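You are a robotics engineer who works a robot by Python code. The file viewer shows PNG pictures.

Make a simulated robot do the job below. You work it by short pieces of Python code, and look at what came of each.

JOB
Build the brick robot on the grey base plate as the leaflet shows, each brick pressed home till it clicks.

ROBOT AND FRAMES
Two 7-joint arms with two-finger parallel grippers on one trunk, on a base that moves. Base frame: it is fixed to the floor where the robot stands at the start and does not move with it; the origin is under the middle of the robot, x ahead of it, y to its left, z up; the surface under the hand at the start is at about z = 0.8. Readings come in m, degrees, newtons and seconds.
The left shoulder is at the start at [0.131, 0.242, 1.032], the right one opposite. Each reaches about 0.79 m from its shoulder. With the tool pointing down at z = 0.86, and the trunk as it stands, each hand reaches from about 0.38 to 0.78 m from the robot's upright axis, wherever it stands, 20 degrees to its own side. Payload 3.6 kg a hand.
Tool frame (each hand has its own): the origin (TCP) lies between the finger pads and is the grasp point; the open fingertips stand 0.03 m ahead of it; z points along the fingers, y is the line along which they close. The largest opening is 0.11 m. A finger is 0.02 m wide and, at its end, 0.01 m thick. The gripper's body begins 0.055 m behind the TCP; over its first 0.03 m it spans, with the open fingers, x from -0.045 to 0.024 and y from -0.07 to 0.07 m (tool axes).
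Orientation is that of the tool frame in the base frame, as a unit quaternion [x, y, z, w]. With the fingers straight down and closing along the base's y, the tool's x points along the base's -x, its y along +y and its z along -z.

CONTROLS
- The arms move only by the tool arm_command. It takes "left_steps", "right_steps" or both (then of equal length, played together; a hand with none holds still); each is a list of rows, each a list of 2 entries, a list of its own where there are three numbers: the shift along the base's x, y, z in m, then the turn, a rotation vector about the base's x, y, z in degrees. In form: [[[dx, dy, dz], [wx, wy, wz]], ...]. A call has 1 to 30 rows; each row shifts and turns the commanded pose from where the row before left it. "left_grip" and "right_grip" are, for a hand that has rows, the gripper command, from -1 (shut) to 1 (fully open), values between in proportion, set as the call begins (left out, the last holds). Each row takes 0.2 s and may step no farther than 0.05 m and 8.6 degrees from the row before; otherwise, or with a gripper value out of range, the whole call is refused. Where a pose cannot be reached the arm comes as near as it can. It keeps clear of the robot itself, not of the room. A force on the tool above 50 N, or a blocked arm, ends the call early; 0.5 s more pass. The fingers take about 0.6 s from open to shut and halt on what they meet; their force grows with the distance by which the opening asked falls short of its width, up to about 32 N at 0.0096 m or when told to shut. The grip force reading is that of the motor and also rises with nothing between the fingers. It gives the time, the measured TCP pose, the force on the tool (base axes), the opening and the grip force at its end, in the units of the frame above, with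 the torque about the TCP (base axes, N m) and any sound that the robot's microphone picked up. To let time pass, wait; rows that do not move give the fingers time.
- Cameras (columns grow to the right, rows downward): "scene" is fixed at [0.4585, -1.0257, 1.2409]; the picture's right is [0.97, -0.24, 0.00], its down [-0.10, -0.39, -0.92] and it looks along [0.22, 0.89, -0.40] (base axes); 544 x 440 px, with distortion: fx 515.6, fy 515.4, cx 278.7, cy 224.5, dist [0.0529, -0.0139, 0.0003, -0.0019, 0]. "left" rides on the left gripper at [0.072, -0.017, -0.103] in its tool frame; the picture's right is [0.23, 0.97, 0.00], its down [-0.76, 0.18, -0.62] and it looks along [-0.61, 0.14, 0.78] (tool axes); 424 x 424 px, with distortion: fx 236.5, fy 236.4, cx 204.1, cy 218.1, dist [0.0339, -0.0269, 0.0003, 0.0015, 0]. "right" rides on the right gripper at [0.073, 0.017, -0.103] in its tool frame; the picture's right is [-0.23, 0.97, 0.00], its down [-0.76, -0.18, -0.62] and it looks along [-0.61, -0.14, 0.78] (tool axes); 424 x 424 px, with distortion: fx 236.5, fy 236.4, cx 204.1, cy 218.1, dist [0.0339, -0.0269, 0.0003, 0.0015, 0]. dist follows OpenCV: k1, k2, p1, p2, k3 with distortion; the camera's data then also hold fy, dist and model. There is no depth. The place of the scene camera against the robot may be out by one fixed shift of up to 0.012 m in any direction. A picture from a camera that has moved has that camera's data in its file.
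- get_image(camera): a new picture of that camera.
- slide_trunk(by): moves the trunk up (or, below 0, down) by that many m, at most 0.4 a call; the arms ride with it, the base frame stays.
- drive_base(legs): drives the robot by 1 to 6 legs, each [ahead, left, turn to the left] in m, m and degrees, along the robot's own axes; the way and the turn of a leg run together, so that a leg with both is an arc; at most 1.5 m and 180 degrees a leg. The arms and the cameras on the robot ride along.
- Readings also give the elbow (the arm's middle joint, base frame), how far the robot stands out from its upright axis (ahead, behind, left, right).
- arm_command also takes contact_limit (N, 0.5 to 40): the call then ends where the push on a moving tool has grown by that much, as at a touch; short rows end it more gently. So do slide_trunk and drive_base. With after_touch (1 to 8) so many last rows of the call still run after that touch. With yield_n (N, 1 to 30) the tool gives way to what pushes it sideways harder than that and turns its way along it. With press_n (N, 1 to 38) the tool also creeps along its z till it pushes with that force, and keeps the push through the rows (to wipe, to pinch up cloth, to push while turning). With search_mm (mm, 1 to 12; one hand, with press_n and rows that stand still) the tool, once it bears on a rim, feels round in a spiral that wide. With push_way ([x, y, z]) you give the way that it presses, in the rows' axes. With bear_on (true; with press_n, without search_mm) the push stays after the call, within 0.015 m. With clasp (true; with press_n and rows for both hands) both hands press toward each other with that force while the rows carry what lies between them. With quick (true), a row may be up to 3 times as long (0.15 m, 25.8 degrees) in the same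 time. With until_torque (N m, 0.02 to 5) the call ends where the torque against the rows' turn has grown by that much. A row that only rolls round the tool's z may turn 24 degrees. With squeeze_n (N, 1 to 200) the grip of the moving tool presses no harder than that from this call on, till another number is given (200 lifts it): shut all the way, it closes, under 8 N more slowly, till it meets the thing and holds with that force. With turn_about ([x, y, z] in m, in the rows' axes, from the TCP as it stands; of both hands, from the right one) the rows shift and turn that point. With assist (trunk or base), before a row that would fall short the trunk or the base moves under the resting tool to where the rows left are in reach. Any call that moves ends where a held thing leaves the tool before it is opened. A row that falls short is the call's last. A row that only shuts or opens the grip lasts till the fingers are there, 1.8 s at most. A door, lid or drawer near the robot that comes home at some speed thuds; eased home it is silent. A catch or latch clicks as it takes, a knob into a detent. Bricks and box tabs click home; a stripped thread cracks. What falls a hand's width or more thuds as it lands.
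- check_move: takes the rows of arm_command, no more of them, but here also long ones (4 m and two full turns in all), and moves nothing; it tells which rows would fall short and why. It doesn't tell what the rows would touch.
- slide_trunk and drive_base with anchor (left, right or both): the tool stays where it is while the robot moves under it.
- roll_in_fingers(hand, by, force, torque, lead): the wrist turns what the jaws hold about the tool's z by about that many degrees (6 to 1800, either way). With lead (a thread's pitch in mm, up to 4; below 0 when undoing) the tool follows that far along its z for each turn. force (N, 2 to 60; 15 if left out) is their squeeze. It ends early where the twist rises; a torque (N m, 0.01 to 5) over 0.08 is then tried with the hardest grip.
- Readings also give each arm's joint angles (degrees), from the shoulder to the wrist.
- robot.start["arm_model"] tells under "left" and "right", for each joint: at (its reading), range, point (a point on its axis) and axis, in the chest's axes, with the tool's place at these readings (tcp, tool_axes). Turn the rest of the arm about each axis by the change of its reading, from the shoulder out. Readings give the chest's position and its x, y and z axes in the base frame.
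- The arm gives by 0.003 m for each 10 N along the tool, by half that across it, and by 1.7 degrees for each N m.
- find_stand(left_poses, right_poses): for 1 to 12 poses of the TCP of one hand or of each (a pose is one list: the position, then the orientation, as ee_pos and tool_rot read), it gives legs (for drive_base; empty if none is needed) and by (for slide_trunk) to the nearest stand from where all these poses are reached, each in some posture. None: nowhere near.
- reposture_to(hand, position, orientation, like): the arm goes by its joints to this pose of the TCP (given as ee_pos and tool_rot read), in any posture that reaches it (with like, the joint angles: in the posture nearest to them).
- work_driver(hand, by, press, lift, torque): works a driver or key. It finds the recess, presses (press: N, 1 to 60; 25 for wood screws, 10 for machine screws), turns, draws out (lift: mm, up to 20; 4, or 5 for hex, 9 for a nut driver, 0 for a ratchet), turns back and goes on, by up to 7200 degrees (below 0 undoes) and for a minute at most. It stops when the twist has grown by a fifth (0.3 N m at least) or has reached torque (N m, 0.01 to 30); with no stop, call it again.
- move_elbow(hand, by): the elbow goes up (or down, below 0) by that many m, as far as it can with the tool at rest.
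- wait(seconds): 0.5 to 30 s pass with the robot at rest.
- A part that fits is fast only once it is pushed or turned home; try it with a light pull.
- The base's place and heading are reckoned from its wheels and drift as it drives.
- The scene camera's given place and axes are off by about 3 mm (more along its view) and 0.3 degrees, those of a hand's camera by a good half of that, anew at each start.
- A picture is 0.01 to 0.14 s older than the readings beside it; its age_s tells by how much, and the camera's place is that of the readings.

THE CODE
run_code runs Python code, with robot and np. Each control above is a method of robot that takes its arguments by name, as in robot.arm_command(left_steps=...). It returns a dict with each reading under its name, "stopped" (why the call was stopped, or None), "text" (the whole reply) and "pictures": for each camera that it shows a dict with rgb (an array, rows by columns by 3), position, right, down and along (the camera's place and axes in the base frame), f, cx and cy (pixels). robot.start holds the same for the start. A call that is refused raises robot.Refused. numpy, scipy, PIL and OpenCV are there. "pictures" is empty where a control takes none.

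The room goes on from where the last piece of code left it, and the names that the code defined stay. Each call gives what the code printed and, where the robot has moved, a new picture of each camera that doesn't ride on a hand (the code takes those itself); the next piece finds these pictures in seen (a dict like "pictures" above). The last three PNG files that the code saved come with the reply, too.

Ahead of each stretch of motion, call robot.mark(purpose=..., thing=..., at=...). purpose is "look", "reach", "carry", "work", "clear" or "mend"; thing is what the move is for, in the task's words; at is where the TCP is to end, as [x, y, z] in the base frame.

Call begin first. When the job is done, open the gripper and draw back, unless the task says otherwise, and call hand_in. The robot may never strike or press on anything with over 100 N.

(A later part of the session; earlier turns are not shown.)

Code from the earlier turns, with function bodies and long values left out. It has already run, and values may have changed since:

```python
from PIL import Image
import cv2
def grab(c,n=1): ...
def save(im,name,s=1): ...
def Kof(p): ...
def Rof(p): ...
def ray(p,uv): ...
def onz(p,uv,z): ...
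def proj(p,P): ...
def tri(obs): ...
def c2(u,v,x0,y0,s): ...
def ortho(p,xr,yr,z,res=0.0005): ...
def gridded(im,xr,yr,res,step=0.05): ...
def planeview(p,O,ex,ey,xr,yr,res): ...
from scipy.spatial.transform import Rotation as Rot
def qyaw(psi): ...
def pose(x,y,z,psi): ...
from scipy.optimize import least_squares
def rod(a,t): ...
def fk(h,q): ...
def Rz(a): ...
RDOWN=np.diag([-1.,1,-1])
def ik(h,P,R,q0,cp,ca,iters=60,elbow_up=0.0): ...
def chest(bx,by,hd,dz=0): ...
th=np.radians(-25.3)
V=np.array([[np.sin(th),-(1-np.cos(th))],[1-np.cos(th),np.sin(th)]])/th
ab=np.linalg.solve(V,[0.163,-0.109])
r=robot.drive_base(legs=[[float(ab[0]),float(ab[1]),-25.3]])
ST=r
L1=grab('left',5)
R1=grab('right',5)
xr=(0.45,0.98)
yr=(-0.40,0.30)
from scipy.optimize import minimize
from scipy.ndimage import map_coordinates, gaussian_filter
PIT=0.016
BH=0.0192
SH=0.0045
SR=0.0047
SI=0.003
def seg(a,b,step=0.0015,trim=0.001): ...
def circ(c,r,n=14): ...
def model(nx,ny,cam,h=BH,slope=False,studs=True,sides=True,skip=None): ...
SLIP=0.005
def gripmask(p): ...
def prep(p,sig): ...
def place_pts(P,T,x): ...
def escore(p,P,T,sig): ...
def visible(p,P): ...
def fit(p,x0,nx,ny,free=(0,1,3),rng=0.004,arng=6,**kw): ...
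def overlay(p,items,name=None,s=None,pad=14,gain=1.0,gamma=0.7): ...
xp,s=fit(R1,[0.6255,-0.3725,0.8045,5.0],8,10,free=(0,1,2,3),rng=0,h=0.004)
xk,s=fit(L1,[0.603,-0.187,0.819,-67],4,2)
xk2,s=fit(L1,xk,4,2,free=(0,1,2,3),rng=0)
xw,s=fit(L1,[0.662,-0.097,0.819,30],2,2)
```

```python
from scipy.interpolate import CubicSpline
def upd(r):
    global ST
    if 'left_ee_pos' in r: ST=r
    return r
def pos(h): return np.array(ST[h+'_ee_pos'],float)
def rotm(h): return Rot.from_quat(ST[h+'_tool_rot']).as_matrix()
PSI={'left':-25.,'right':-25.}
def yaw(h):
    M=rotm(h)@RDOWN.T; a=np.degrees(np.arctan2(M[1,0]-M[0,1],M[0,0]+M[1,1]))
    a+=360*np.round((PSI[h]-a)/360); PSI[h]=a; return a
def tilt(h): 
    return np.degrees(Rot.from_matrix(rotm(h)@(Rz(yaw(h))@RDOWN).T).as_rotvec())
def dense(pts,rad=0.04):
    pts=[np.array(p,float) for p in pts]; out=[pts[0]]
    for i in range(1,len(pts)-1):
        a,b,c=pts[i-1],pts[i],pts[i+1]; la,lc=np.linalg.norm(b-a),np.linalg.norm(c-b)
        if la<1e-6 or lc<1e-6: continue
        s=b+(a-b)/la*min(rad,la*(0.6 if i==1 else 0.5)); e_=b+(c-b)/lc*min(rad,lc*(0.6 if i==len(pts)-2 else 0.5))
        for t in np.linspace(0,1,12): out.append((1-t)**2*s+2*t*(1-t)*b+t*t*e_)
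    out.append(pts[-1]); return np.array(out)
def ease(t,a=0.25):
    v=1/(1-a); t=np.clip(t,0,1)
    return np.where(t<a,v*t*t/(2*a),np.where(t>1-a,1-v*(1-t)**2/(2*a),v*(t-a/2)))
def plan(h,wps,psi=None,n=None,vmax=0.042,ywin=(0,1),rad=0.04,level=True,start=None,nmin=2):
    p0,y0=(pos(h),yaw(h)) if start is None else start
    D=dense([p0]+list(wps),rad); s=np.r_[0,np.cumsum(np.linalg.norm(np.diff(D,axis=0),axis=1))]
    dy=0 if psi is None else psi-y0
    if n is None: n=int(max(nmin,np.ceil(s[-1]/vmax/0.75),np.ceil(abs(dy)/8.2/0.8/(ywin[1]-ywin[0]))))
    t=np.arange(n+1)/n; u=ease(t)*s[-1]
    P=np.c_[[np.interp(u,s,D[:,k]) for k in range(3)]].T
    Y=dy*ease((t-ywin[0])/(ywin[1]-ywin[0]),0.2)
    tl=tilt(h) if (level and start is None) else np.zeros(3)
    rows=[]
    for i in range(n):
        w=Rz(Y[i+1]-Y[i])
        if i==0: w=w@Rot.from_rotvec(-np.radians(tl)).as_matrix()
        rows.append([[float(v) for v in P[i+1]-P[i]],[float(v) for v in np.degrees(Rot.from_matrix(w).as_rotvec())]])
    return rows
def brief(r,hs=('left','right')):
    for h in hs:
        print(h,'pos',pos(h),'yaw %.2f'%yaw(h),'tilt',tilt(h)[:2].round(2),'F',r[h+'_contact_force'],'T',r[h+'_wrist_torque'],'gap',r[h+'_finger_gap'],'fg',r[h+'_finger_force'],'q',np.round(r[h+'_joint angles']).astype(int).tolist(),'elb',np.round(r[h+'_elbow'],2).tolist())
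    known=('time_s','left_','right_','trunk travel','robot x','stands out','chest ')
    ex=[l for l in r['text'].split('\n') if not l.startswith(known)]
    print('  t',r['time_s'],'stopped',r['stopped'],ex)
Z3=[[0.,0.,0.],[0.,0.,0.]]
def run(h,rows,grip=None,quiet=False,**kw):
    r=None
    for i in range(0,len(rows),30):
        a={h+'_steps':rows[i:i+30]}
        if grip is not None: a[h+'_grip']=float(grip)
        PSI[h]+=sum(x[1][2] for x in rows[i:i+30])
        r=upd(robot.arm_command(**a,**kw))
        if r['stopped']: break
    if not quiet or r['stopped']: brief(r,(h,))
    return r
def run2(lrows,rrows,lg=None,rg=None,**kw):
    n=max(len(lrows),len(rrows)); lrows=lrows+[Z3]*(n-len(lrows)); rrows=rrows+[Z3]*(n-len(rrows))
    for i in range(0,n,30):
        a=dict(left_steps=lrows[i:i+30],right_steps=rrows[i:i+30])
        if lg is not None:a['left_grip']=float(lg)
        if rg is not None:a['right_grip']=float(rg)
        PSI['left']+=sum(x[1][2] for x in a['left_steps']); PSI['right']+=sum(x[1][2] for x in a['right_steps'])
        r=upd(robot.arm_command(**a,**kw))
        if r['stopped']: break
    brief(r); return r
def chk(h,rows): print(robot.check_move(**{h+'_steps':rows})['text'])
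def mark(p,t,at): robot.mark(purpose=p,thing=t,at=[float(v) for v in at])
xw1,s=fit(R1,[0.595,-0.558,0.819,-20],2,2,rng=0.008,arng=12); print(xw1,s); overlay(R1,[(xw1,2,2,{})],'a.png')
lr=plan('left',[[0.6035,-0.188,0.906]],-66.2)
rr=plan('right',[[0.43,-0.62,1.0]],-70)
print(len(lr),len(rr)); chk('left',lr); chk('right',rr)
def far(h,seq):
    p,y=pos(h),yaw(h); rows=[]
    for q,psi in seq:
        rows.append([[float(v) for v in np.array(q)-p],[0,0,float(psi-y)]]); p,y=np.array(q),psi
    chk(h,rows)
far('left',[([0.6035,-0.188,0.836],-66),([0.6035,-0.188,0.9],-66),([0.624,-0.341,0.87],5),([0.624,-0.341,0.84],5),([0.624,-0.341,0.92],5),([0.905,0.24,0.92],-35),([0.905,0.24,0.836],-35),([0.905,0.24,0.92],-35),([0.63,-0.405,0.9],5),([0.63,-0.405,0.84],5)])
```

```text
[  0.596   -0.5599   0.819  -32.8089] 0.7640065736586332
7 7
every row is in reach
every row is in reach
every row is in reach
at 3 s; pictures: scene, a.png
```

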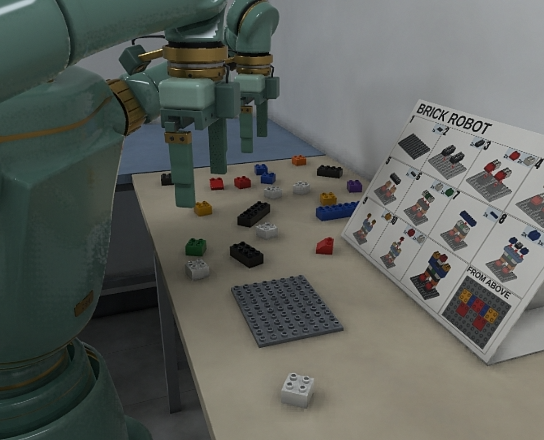

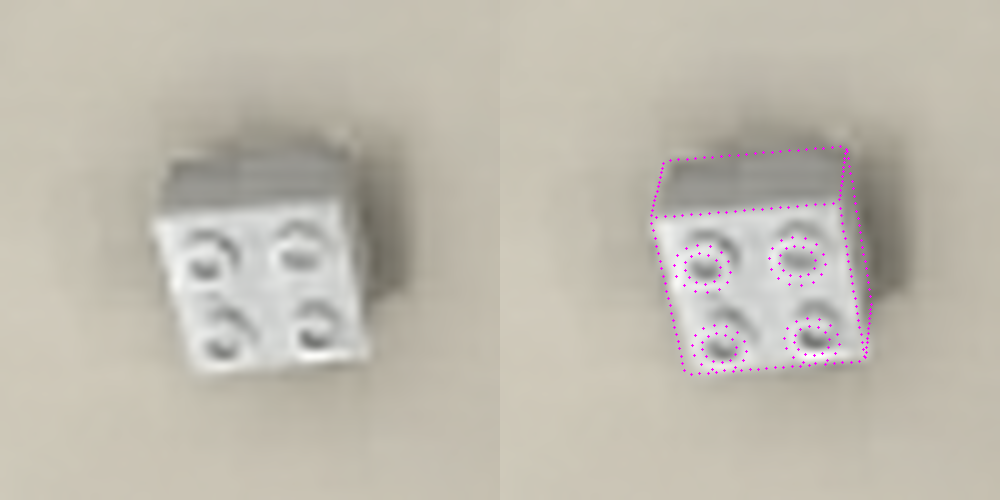

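```python
mark('reach','black 2x4 brick',[0.6035,-0.188,0.836])
lr=plan('left',[[0.6035,-0.188,0.906]],-66.2)
rr=plan('right',[[0.44,-0.62,1.0]],-33,n=len(lr))
run2(lr,rr,lg=0.05,rg=0.05)
L2=grab('left',4); R2=grab('right',4)
xk,s=fit(L2,[0.6035,-0.188,0.819,-66.2],4,2); print(xk,s)
print(fit(L2,xk,4,2,free=(0,1,2,3),rng=0))
overlay(L2,[(xk,4,2,{})],'b.png'); save(L2['rgb'],'a.png',2); save(R2['rgb'],'c.png',2)
```

```text
left pos [ 0.6051 -0.1865  0.9066] yaw -66.17 tilt [-0.13 -0.19] F [-0.2, -0.3, 0.7] T [0.02, 0.0, 0.01] gap 0.0576 fg 0.0 q [112, 36, -82, 125, 140, -119, 89] elb [0.69, 0.09, 1.06]
right pos [ 0.4399 -0.6216  0.9992] yaw -33.10 tilt [ 0.19 -0.18] F [0.0, 0.1, 0.9] T [0.01, 0.01, -0.02] gap 0.0577 fg 0.1 q [154, 68, -115, 112, -112, 125, -172] elb [0.16, -0.69, 1.13]
  t 5.6 stopped None ["left joints allow a turn about the tool's z of: [290.0, -140.0]", "right joints allow a turn about the tool's z of: [360.0, 0.0]"]
[  0.606   -0.192    0.819  -66.2803] 0.6753061912940336
(array([  0.607 ,  -0.1934,   0.8147, -66.3739]), np.float64(0.6993153326345152))
at 6 s; pictures: scene, b.png, a.png, c.png
```

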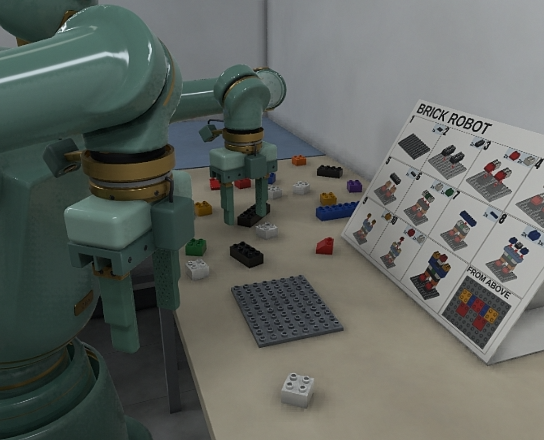

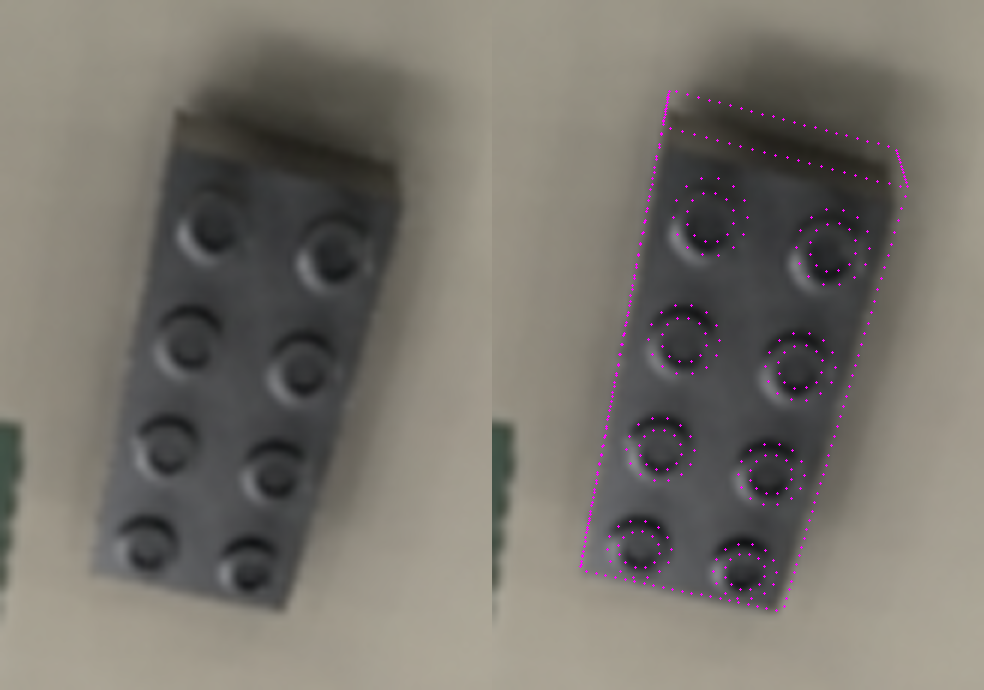

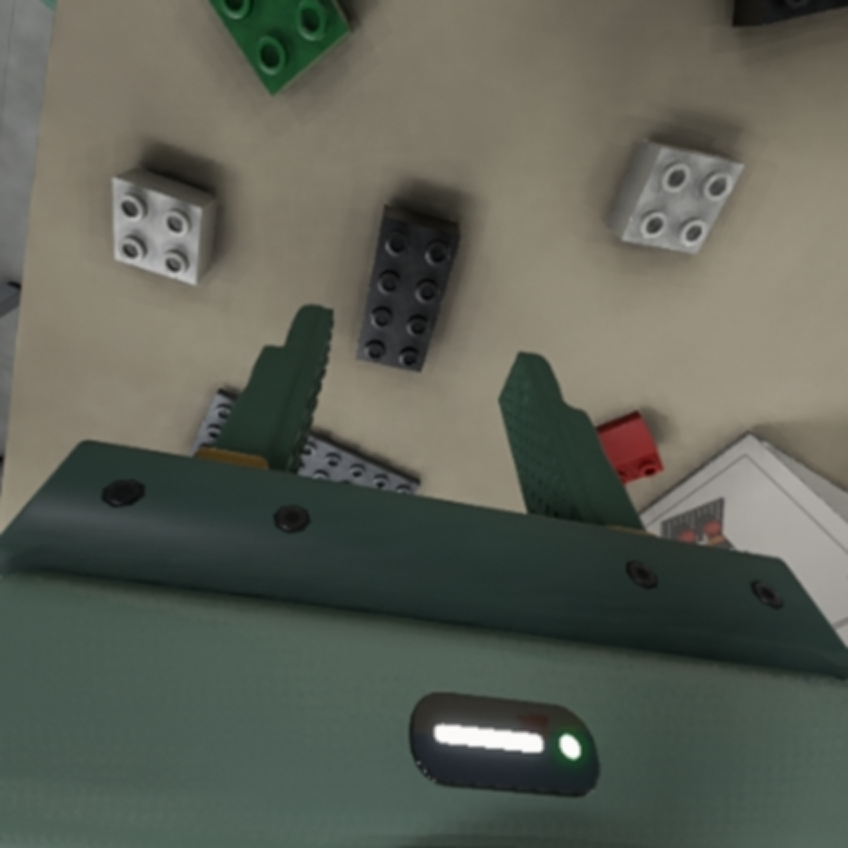

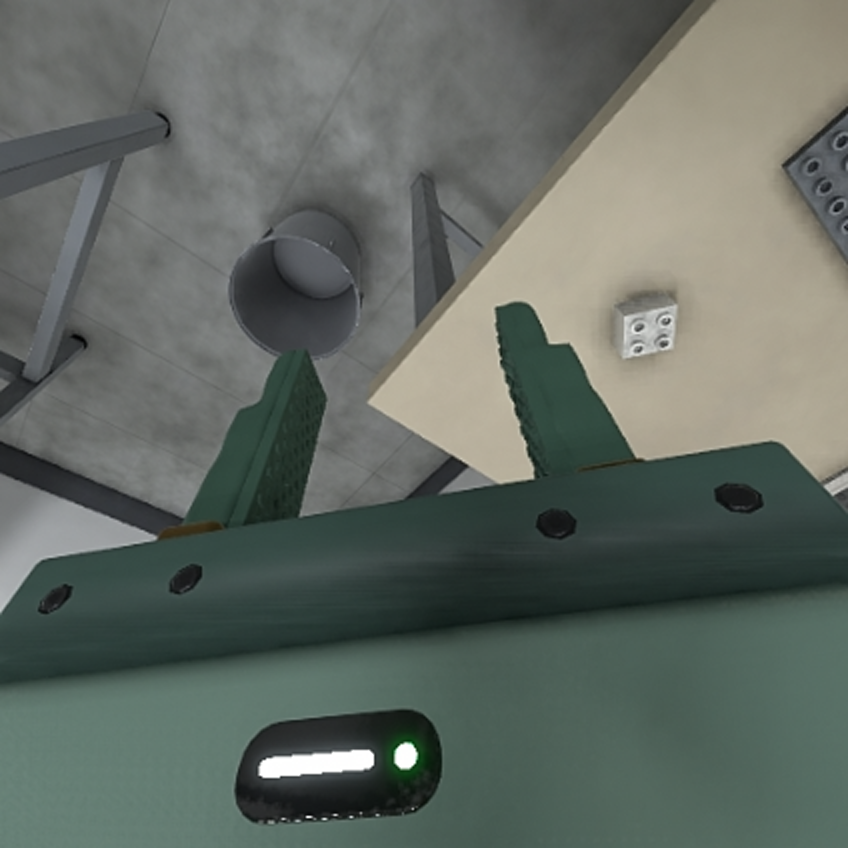

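```python
F4=(0,1,2,3)
def fitz(p,x0,nx,ny,zs=(0.811,0.815,0.819,0.823),**kw):
    out=[]
    for z in zs:
        x=np.array(x0,float); x[:3]=p['position']+(x[:3]-p['position'])*(z-p['position'][2])/(x[2]-p['position'][2])
        x,s=fit(p,x,nx,ny,rng=0.002,arng=3,**kw); out.append(fit(p,x,nx,ny,free=F4,rng=0,**kw))
    return max(out,key=lambda o:o[1])
a=fitz(L2,[0.6622,-0.0974,0.819,27],2,2); print('W3 L2',a)
b=fitz(L1,[0.6622,-0.0974,0.819,27],2,2); print('W3 L1',b)
print('tri',tri([(L2,proj(L2,a[0][:3])[0]),(L1,proj(L1,b[0][:3])[0])]))
c=fitz(L2,[0.606,-0.192,0.819,-66],4,2); print('K L2',c)
d=fitz(L1,[0.6034,-0.188,0.819,-66],4,2); print('K L1',d)
print('tri',tri([(L2,proj(L2,c[0][:3])[0]),(L1,proj(L1,d[0][:3])[0])]))
w=onz(L2,c2(155,228,0,0,2),0.819)[0]; x,s=fit(L2,[w[0],w[1],0.819,12],2,2,arng=12); e_=fitz(L2,x,2,2); print('W2 L2',e_)
f_=fitz(R2,xw1,2,2); g_=fitz(R1,xw1,2,2); print('W1',f_,g_); print('tri',tri([(R2,proj(R2,f_[0][:3])[0]),(R1,proj(R1,g_[0][:3])[0])]))
overlay(L2,[(a[0],2,2,{})],'a.png');overlay(L2,[(c[0],4,2,{})],'b.png');overlay(L2,[(e_[0],2,2,{})],'c.png')
print(L2['position'],pos('left'),L2['age_s'])
```

```text
W3 L2 (array([ 0.6669, -0.1013,  0.8153, 26.6845]), np.float64(0.878849747286439))
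W3 L1 (array([ 0.6649, -0.0982,  0.8101, 26.7152]), np.float64(0.7330394512430275))
tri (array([ 0.6657, -0.0995,  0.8136]), [array([ 0.2, -3.6]), array([-1. ,  1.8])])
K L2 (array([  0.6077,  -0.1949,   0.8142, -66.2201]), np.float64(0.7775321471963602))
K L1 (array([  0.6038,  -0.1893,   0.8155, -66.0866]), np.float64(0.6262082382826538))
tri (array([ 0.6049, -0.1905,  0.8191]), [array([ 0.4, -3.6]), array([-1.7,  2. ])])
W2 L2 (array([ 0.5134, -0.2314,  0.8141, 17.6563]), np.float64(0.909790556027287))
W1 (array([  0.5998,  -0.5608,   0.8143, -31.8632]), np.float64(0.8085564198222155)) (array([  0.5993,  -0.5635,   0.8106, -34.4692]), np.float64(0.7725295923444215))
tri (array([ 0.5971, -0.5606,  0.8171]), [array([-0.1, -0.4]), array([0. , 0.3])])
[ 0.5596 -0.1274  1.0101] [ 0.6051 -0.1865  0.9066] 0.121
at 6 s; pictures: a.png, b.png, c.png
```

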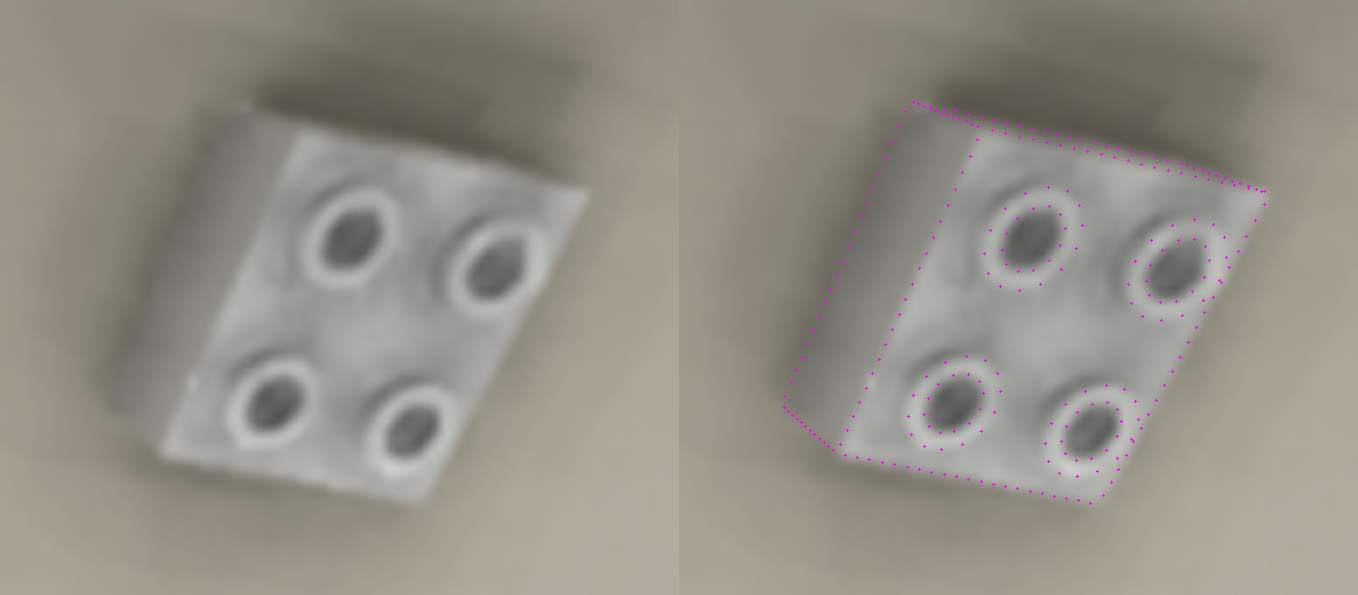

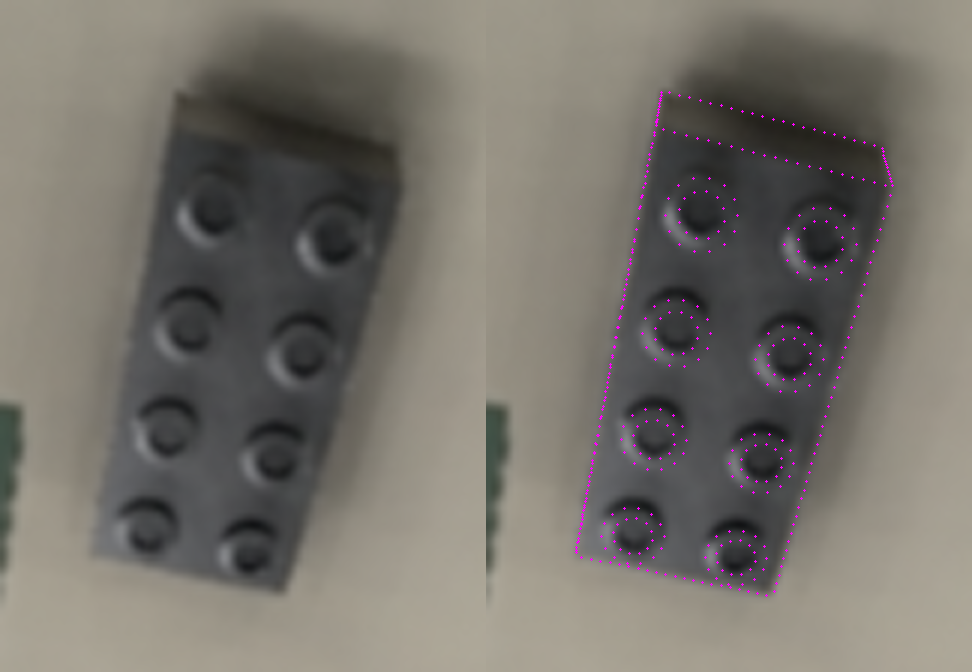

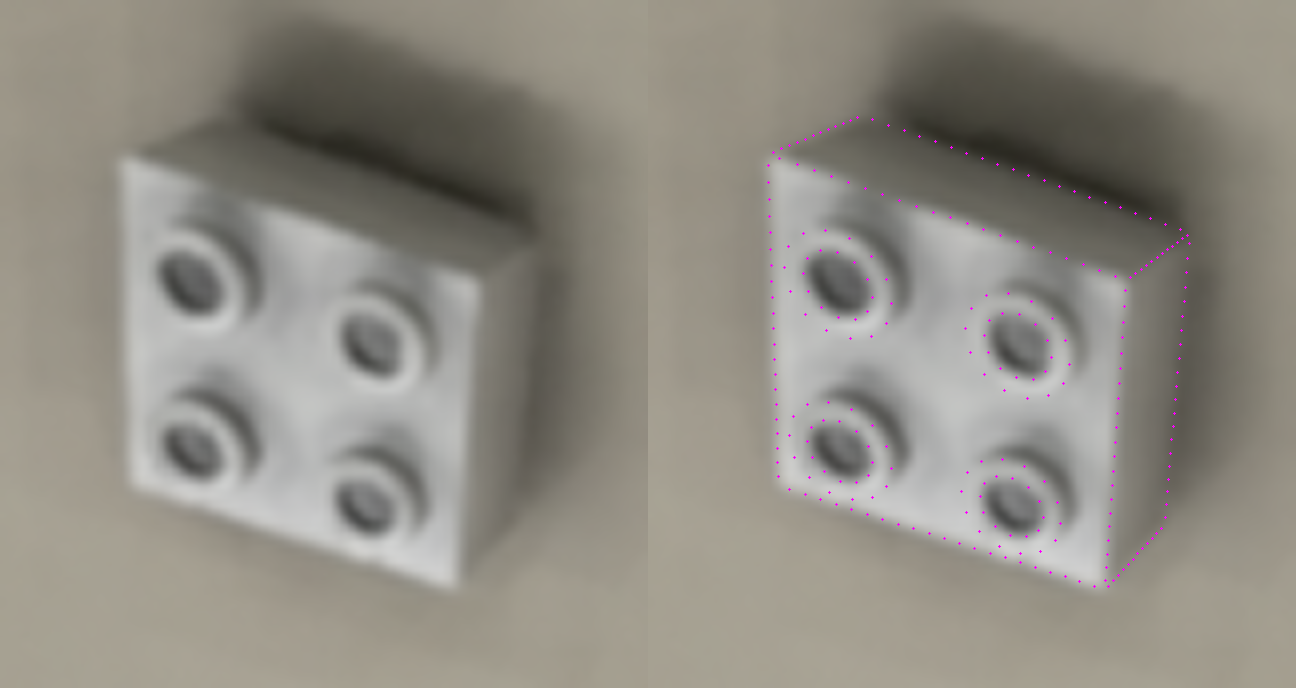

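```python
def intool(p,P,R):
    q={k:v for k,v in p.items()}; q['position']=R.T@(p['position']-P)
    for k in('right','down','along'): q[k]=R.T@p[k]
    return q
LT=intool(L2,pos('left'),rotm('left')); RT=intool(R2,pos('right'),rotm('right'))
for T_ in (LT,RT): print(T_['position'],T_['right'],T_['down'],T_['along'])
def showtips(pl,T_,name):
    ims=[]
    for p,gap in pl:
        for sg in(-1,1):
            P=np.array([[0.01,sg*gap/2,0.03],[-0.01,sg*gap/2,0.03],[0.01,sg*(gap/2+0.01),0.03],[0.01,sg*gap/2,0.0],[-0.01,sg*gap/2,0.0]])
            uv=proj(T_,P); c=uv[:2].mean(0).astype(int); x0,y0=c-[24,24]; s=12
            im=255*(np.clip(p['rgb'][y0:y0+60,x0:x0+48]*1.5,0,255)/255)**0.8
            im=np.clip(cv2.resize(im.astype(np.float32),None,fx=s,fy=s,interpolation=cv2.INTER_CUBIC),0,255).astype(np.uint8)
            for u,v in uv: cv2.circle(im,(int((u-x0+.5)*s),int((v-y0+.5)*s)),3,(255,0,0),-1)
            cv2.putText(im,f'{x0},{y0}',(5,15),0,0.5,(255,255,0),1)
            ims.append(im)
    Image.fromarray(np.vstack([np.hstack(ims[:2]),np.hstack(ims[2:])])).save(name)
showtips([(L1,0.1098),(L2,0.0576)],LT,'a.png'); showtips([(R1,0.1101),(R2,0.0577)],RT,'b.png')
```

```text
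[ 0.0721 -0.0175 -0.1038] [0.2298 0.9732 0.0024] [-0.7613  0.1813 -0.6226] [-0.6063  0.1412  0.7825]
[ 0.0723  0.0175 -0.101 ] [-0.2271  0.9739  0.0015] [-0.7616 -0.1767 -0.6235] [-0.6069 -0.1426  0.7819]
at 6 s; pictures: a.png, b.png
```

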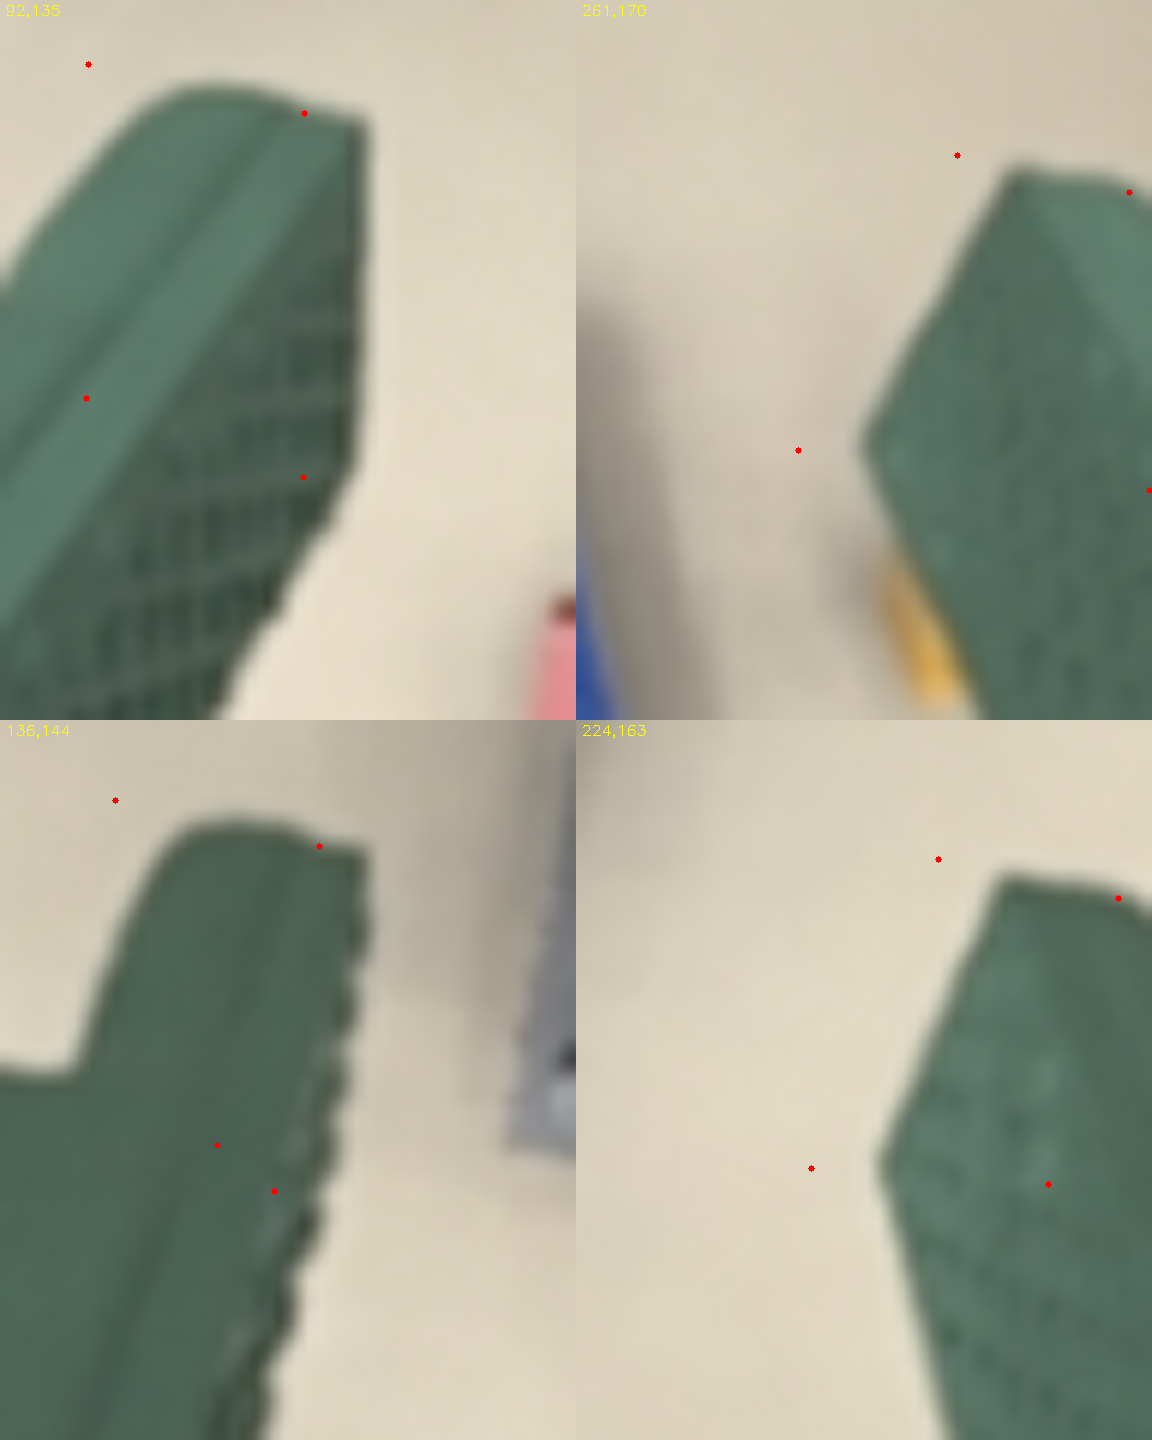

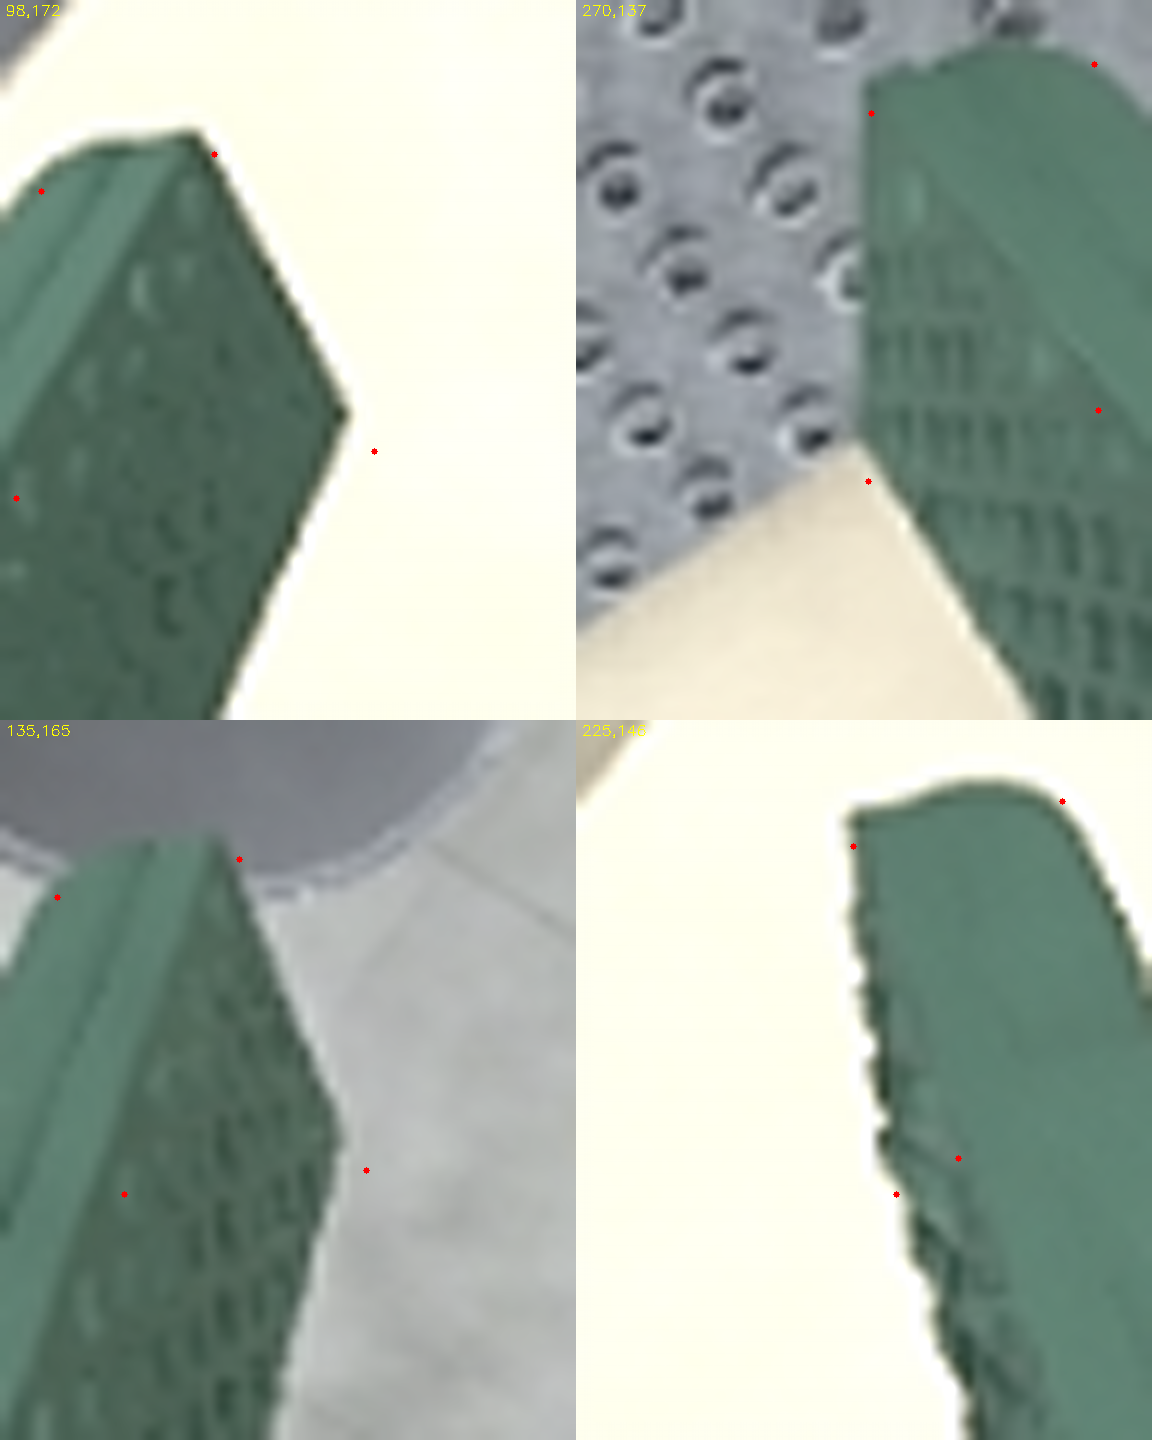

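```python
def m2(u,v,x0,y0): return np.array([(u%576+.5)/12-.5+x0,(v%720+.5)/12-.5+y0])
TIP={'left':[(1,-1,.1098,m2(367,118,92,135)),(-1,-1,.1098,m2(357,470,92,135)),(1,1,.1098,m2(1012,160,261,170)),(-1,1,.1098,m2(860,445,261,170)),(1,-1,.0576,m2(369,846,136,144)),(1,1,.0576,m2(1002,872,224,163)),(-1,1,.0576,m2(878,1160,224,163))],
'right':[(1,-1,.1101,m2(198,127,98,172)),(-1,-1,.1101,m2(351,412,98,172)),(1,1,.1101,m2(864,82,270,137)),(-1,1,.1101,m2(860,440,270,137)),(1,-1,.0577,m2(222,832,135,165)),(-1,-1,.0577,m2(344,1135,135,165)),(1,1,.0577,m2(845,813,225,146))]}
def adj(T_,d):
    q=dict(T_); q['position']=T_['position']+d[:3]; R=Rot.from_rotvec(np.radians(d[3:6])).as_matrix()
    for k in('right','down','along'): q[k]=R@T_[k]
    return q
CT0={'left':{k:v for k,v in LT.items() if k in('position','right','down','along','f','fy','cx','cy','dist')},'right':{k:v for k,v in RT.items() if k in('position','right','down','along','f','fy','cx','cy','dist')}}
CAL={}
for h in TIP:
    def res(d):
        q=adj(CT0[h],d); o=[(proj(q,[sx*d[6],sy*(g/2+d[7]),0.03])[0]-uv)/0.3 for sx,sy,g,uv in TIP[h]]
        return np.r_[np.ravel(o),d[3:6]/0.15,d[7]/0.0003]
    o=least_squares(res,np.r_[np.zeros(6),0.01,0],x_scale=[.001]*3+[.1]*3+[.001]*2); CAL[h]=o.x[:6]; print(h,o.x,o.fun.round(1))
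def recal(p,h):
    # correct a hand picture by the fitted mounting offset
    q={k:v for k,v in p.items()}
    if 'raw' not in q: q['raw']={k:p[k] for k in('position','right','down','along')}
    w=q['raw']; Rt=Rof(w).T@Rof(CT0[h]); d=CAL[h]; q['h']=h
    q['Rt']=Rt; q['tcp']=w['position']-Rt@CT0[h]['position']
    c=adj(CT0[h],d); q['position']=q['tcp']+Rt@c['position']
    for k in('right','down','along'): q[k]=Rt@c[k]
    return q
L1,L2,R1,R2=recal(L1,'left'),recal(L2,'left'),recal(R1,'right'),recal(R2,'right')
print(L1['tcp'],L2['tcp'],R1['tcp'],R2['tcp'])
for nm,p,x0,nx,ny in [('W3',L2,[0.6622,-0.0994,0.817,27],2,2),('W3',L1,[0.6622,-0.0994,0.817,27],2,2),('K',L2,[0.604,-0.194,0.817,-66],4,2),('K',L1,[0.603,-0.192,0.817,-66],4,2),('W1',R2,xw1,2,2),('W1',R1,xw1,2,2)]:
    print(nm,fitz(p,x0,nx,ny,zs=(0.813,0.818)))
print(fit(R1,xp,8,10,free=F4,rng=0.002,arng=0,h=0.004)); print(fit(L1,[0.627,-0.379,0.80,5],8,10,free=F4,rng=0.004,arng=0,h=0.004))
```

```text
left [-0.0004 -0.0031 -0.0009  0.0172  0.0188 -0.0123  0.0096  0.0006] [-0.8  0.2  0.2 -0.8  0.9  0.4 -0.4 -0.2  1.1  1.3 -0.2 -1.5 -0.8  0.6  0.1  0.1 -0.1  1.9]
right [-0.0018  0.0003 -0.0007  0.0131  0.0035 -0.0377  0.0096  0.0002] [-0.4 -0.1  0.2  0.7 -0.2 -0.2  0.3 -0.3 -0.1 -0.3  0.4 -0.6 -0.2  0.8  0.1  0.  -0.3  0.6]
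[ 0.6451 -0.0747  1.0133] [ 0.6051 -0.1865  0.9066] [ 0.5115 -0.4341  1.0606] [ 0.4399 -0.6216  0.9992]
W3 (array([ 0.6641, -0.1028,  0.8161, 26.7152]), np.float64(0.8791514956220097))
W3 (array([ 0.6638, -0.1012,  0.811 , 26.723 ]), np.float64(0.7330562510230663))
K (array([  0.605 ,  -0.1965,   0.815 , -66.2017]), np.float64(0.7775991610520597))
K (array([  0.6027,  -0.1923,   0.8164, -66.0698]), np.float64(0.6261738878336707))
W1 (array([  0.6015,  -0.5613,   0.8149, -31.7849]), np.float64(0.8085428466726964))
W1 (array([  0.6002,  -0.563 ,   0.8132, -34.7102]), np.float64(0.7723057580603347))
(array([ 0.6285, -0.3735,  0.8054,  5.0952]), np.float64(0.6969164257842114))
(array([ 0.6291, -0.3843,  0.7989,  4.9121]), np.float64(0.6806809335887557))
at 6 s; pictures: none, as the robot has not moved
```

```python
for i in range(2):
    r=robot.get_image(camera='left'); print(r['text']); print({k:v for k,v in r['pictures']['left'].items() if k in('position','right','along')})
print(ST['text'])
for h in('left','right'):
    p_,R_,pts,_=fk(h,ST[h+'_joint angles']); ca=np.array(ST['chest axes']).T; print(h,np.array(ST['chest position'])+ca@p_, pos(h))
print(L1['raw'],R1['raw'])
```

```text
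taken
{'position': array([ 0.5596, -0.1274,  1.0101]), 'right': array([ 0.7974,  0.6034, -0.001 ]), 'along': array([ 0.3767, -0.4993, -0.7802])}
taken
{'position': array([ 0.5596, -0.1274,  1.0101]), 'right': array([ 0.7974,  0.6034, -0.001 ]), 'along': array([ 0.3767, -0.4993, -0.7802])}
time_s: 5.6
left_ee_pos: [0.6051, -0.1865, 0.9066]
left_tool_rot: [0.546, 0.838, 0.0, 0.002]
left_contact_force: [-0.2, -0.3, 0.7]
left_wrist_torque: [0.02, 0.0, 0.01]
left_finger_gap: 0.0576
left_finger_force: 0.0
left_joint angles: [112.5, 36.0, -81.8, 124.7, 139.5, -119.2, 88.8]
left_elbow: [0.6937, 0.0865, 1.0591]
right_ee_pos: [0.4399, -0.6216, 0.9992]
right_tool_rot: [0.285, 0.959, 0.002, 0.001]
right_contact_force: [0.0, 0.1, 0.9]
right_wrist_torque: [0.01, 0.01, -0.02]
right_finger_gap: 0.0577
right_finger_force: 0.1
right_joint angles: [153.8, 67.5, -115.1, 112.2, -111.5, 124.6, -172.5]
right_elbow: [0.1624, -0.6851, 1.1251]
left joints allow a turn about the tool's z of: [290.0, -140.0]
right joints allow a turn about the tool's z of: [360.0, 0.0]
trunk travel left (down, up): [-0.151, 0.612]
robot x, y, heading: [0.162, -0.1106, -25.0]
stands out: [0.517, 0.32, 0.466, 0.592]
chest position: [0.2669, -0.1572, 1.0395]
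chest axes: [[0.8623, -0.4004, -0.3101], [0.4212, 0.907, 0.0001], [0.2812, -0.1307, 0.9507]]
left [ 0.6044 -0.186   0.9075] [ 0.6051 -0.1865  0.9066]
right [ 0.4399 -0.6207  0.9999] [ 0.4399 -0.6216  0.9992]
{'position': array([ 0.5724, -0.0604,  1.1172]), 'right': array([0.2029, 0.9792, 0.0004]), 'down': array([ 0.7671, -0.1592,  0.6215]), 'along': array([ 0.6085, -0.1257, -0.7835])} {'position': array([ 0.4536, -0.388 ,  1.1618]), 'right': array([ 0.6171,  0.7869, -0.0008]), 'down': array([ 0.6172, -0.4833,  0.6208]), 'along': array([ 0.4881, -0.3837, -0.7839])}
at 6 s; pictures: none, as the robot has not moved
```

```python
def shot(h,n=3): return recal(grab(h,n),h)
SI=0.0029
rows=plan('left',[[0.605,-0.1965,0.87],[0.605,-0.1965,0.833]],-66.2,n=5,level=False)
run('left',rows)
L3=shot('left'); print(L3['tcp'])
c=fitz(L3,[0.605,-0.1965,0.8155,-66.2],4,2,zs=(0.814,0.817)); print(c)
def rel(p,x):
    t=p['Rt'].T@(np.array(x[:3])-p['tcp']); M=p['Rt']@RDOWN.T; a=np.degrees(np.arctan2(M[1,0]-M[0,1],M[0,0]+M[1,1]))
    return np.r_[t*1000,(x[3]-a+45)%90-45].round(2)
print('in tool',rel(L3,c[0]))
overlay(L3,[(c[0],4,2,{})],'b.png'); save(L3['rgb'],'a.png',2)
```

```text
left pos [ 0.6034 -0.1968  0.8331] yaw -66.17 tilt [-0.13 -0.19] F [0.5, -0.5, 0.1] T [0.01, 0.01, 0.03] gap 0.0576 fg 0.0 q [101, 34, -84, 125, 125, -117, 88] elb [0.7, 0.08, 1.0]
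  t 7.2 stopped None ["left joints allow a turn about the tool's z of: [290.0, -130.0]"]
[ 0.6051 -0.1968  0.833 ]
(array([  0.6056,  -0.1965,   0.8159, -66.3741]), np.float64(0.8168075182961901))
in tool [ 0.19  0.52 17.01 -0.1 ]
at 7 s; pictures: scene, b.png, a.png
```

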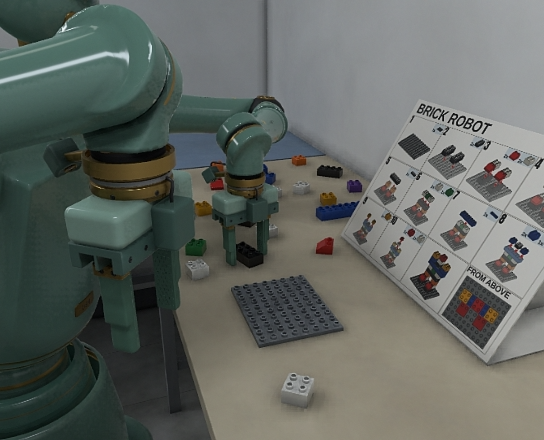

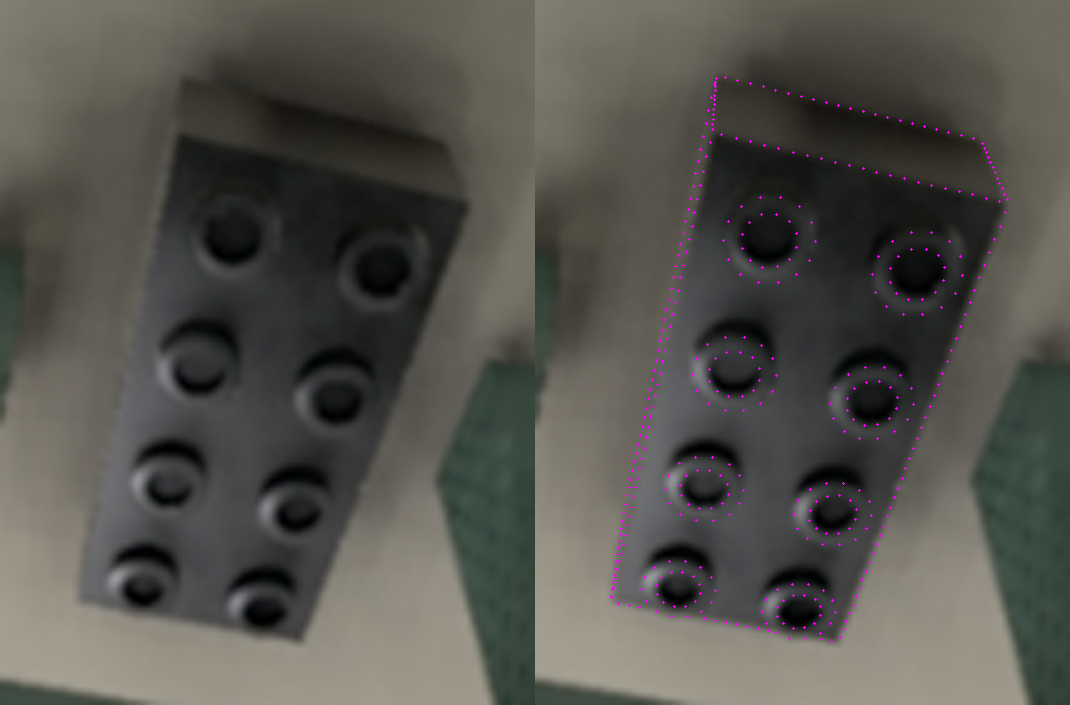

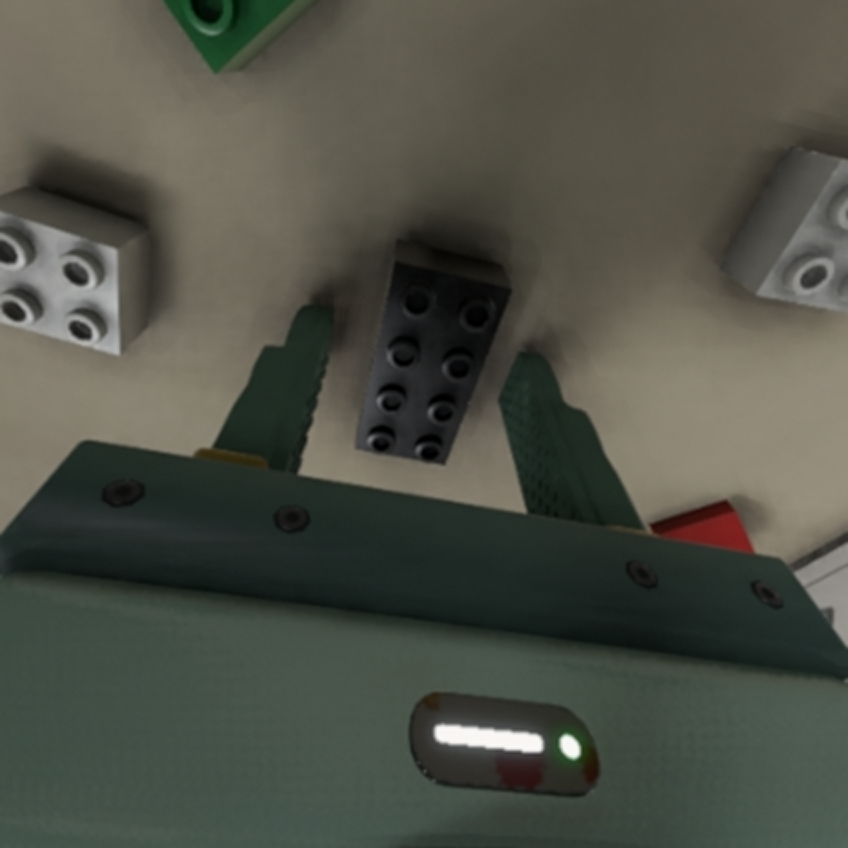

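```python
CUR={}
def sync(h,n=1):
    p=shot(h,n); CUR[h]=(p['tcp'].copy(),p['Rt'].copy()); return p
def pos(h): return CUR[h][0].copy() if h in CUR else np.array(ST[h+'_ee_pos'],float)
def rotm(h): return CUR[h][1] if h in CUR else Rot.from_quat(ST[h+'_tool_rot']).as_matrix()
def upd(r):
    global ST
    if 'left_ee_pos' in r: ST=r; CUR.clear()
    return r
mark('reach','black 2x4 brick',[0.605,-0.1965,0.833])
run('left',[Z3],grip=-1)
L4=sync('left',3)
c=fit(L4,[0.605,-0.1965,0.816,-66.2],4,2,free=F4,rng=0.001,arng=0); print(c,rel(L4,c[0]))
PL=np.array([0.629,-0.377,0.801,5.0])
def site(u,v,PLx=None):
    q=PL if PLx is None else PLx
    return q[:2]+(Rz(q[3])@np.array([v*PIT,-u*PIT,0]))[:2]   # u: studs to the right, v: studs to the back, from the plate's middle
t=site(2,0); print(t)
if 0.027<ST['left_finger_gap']<0.034:
    mark('carry','black 2x4 brick',[*t,0.837])
    p0=pos('left')
    run('left',plan('left',[[p0[0],p0[1],0.885],[*t,0.885],[*t,0.862]],5.0,ywin=(0.15,0.95),rad=0.03,level=False))
    L5=sync('left',4); print(L5['tcp'],yaw('left'),tilt('left'))
    save(L5['rgb'],'a.png',2)
```

```text
left pos [ 0.6038 -0.1969  0.8335] yaw -66.17 tilt [-0.06 -0.1 ] F [0.7, 0.2, 1.3] T [0.07, 0.01, -0.03] gap 0.0306 fg 31.9 q [101, 34, -84, 124, 125, -117, 88] elb [0.7, 0.08, 1.0]
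  t 8.3 stopped None ["left joints allow a turn about the tool's z of: [290.0, -130.0]"]
(array([  0.6058,  -0.1964,   0.8158, -66.5708]), np.float64(0.8458374786371821)) [ 0.49  0.41 17.42 -0.31]
[ 0.6318 -0.4089]
left pos [ 0.6302 -0.4084  0.8618] yaw 5.16 tilt [0.11 0.01] F [0.4, 0.2, 0.7] T [0.01, 0.0, -0.03] gap 0.0306 fg 31.5 q [116, -4, -96, 71, 132, -104, 136] elb [0.65, -0.12, 1.07]
  t 12.2 stopped None ["left joints allow a turn about the tool's z of: [340.0, -60.0]"]
[ 0.6299 -0.408   0.8639] 4.90042939476508 [0.2888 0.0309 0.    ]
at 12 s; pictures: scene, a.png
```

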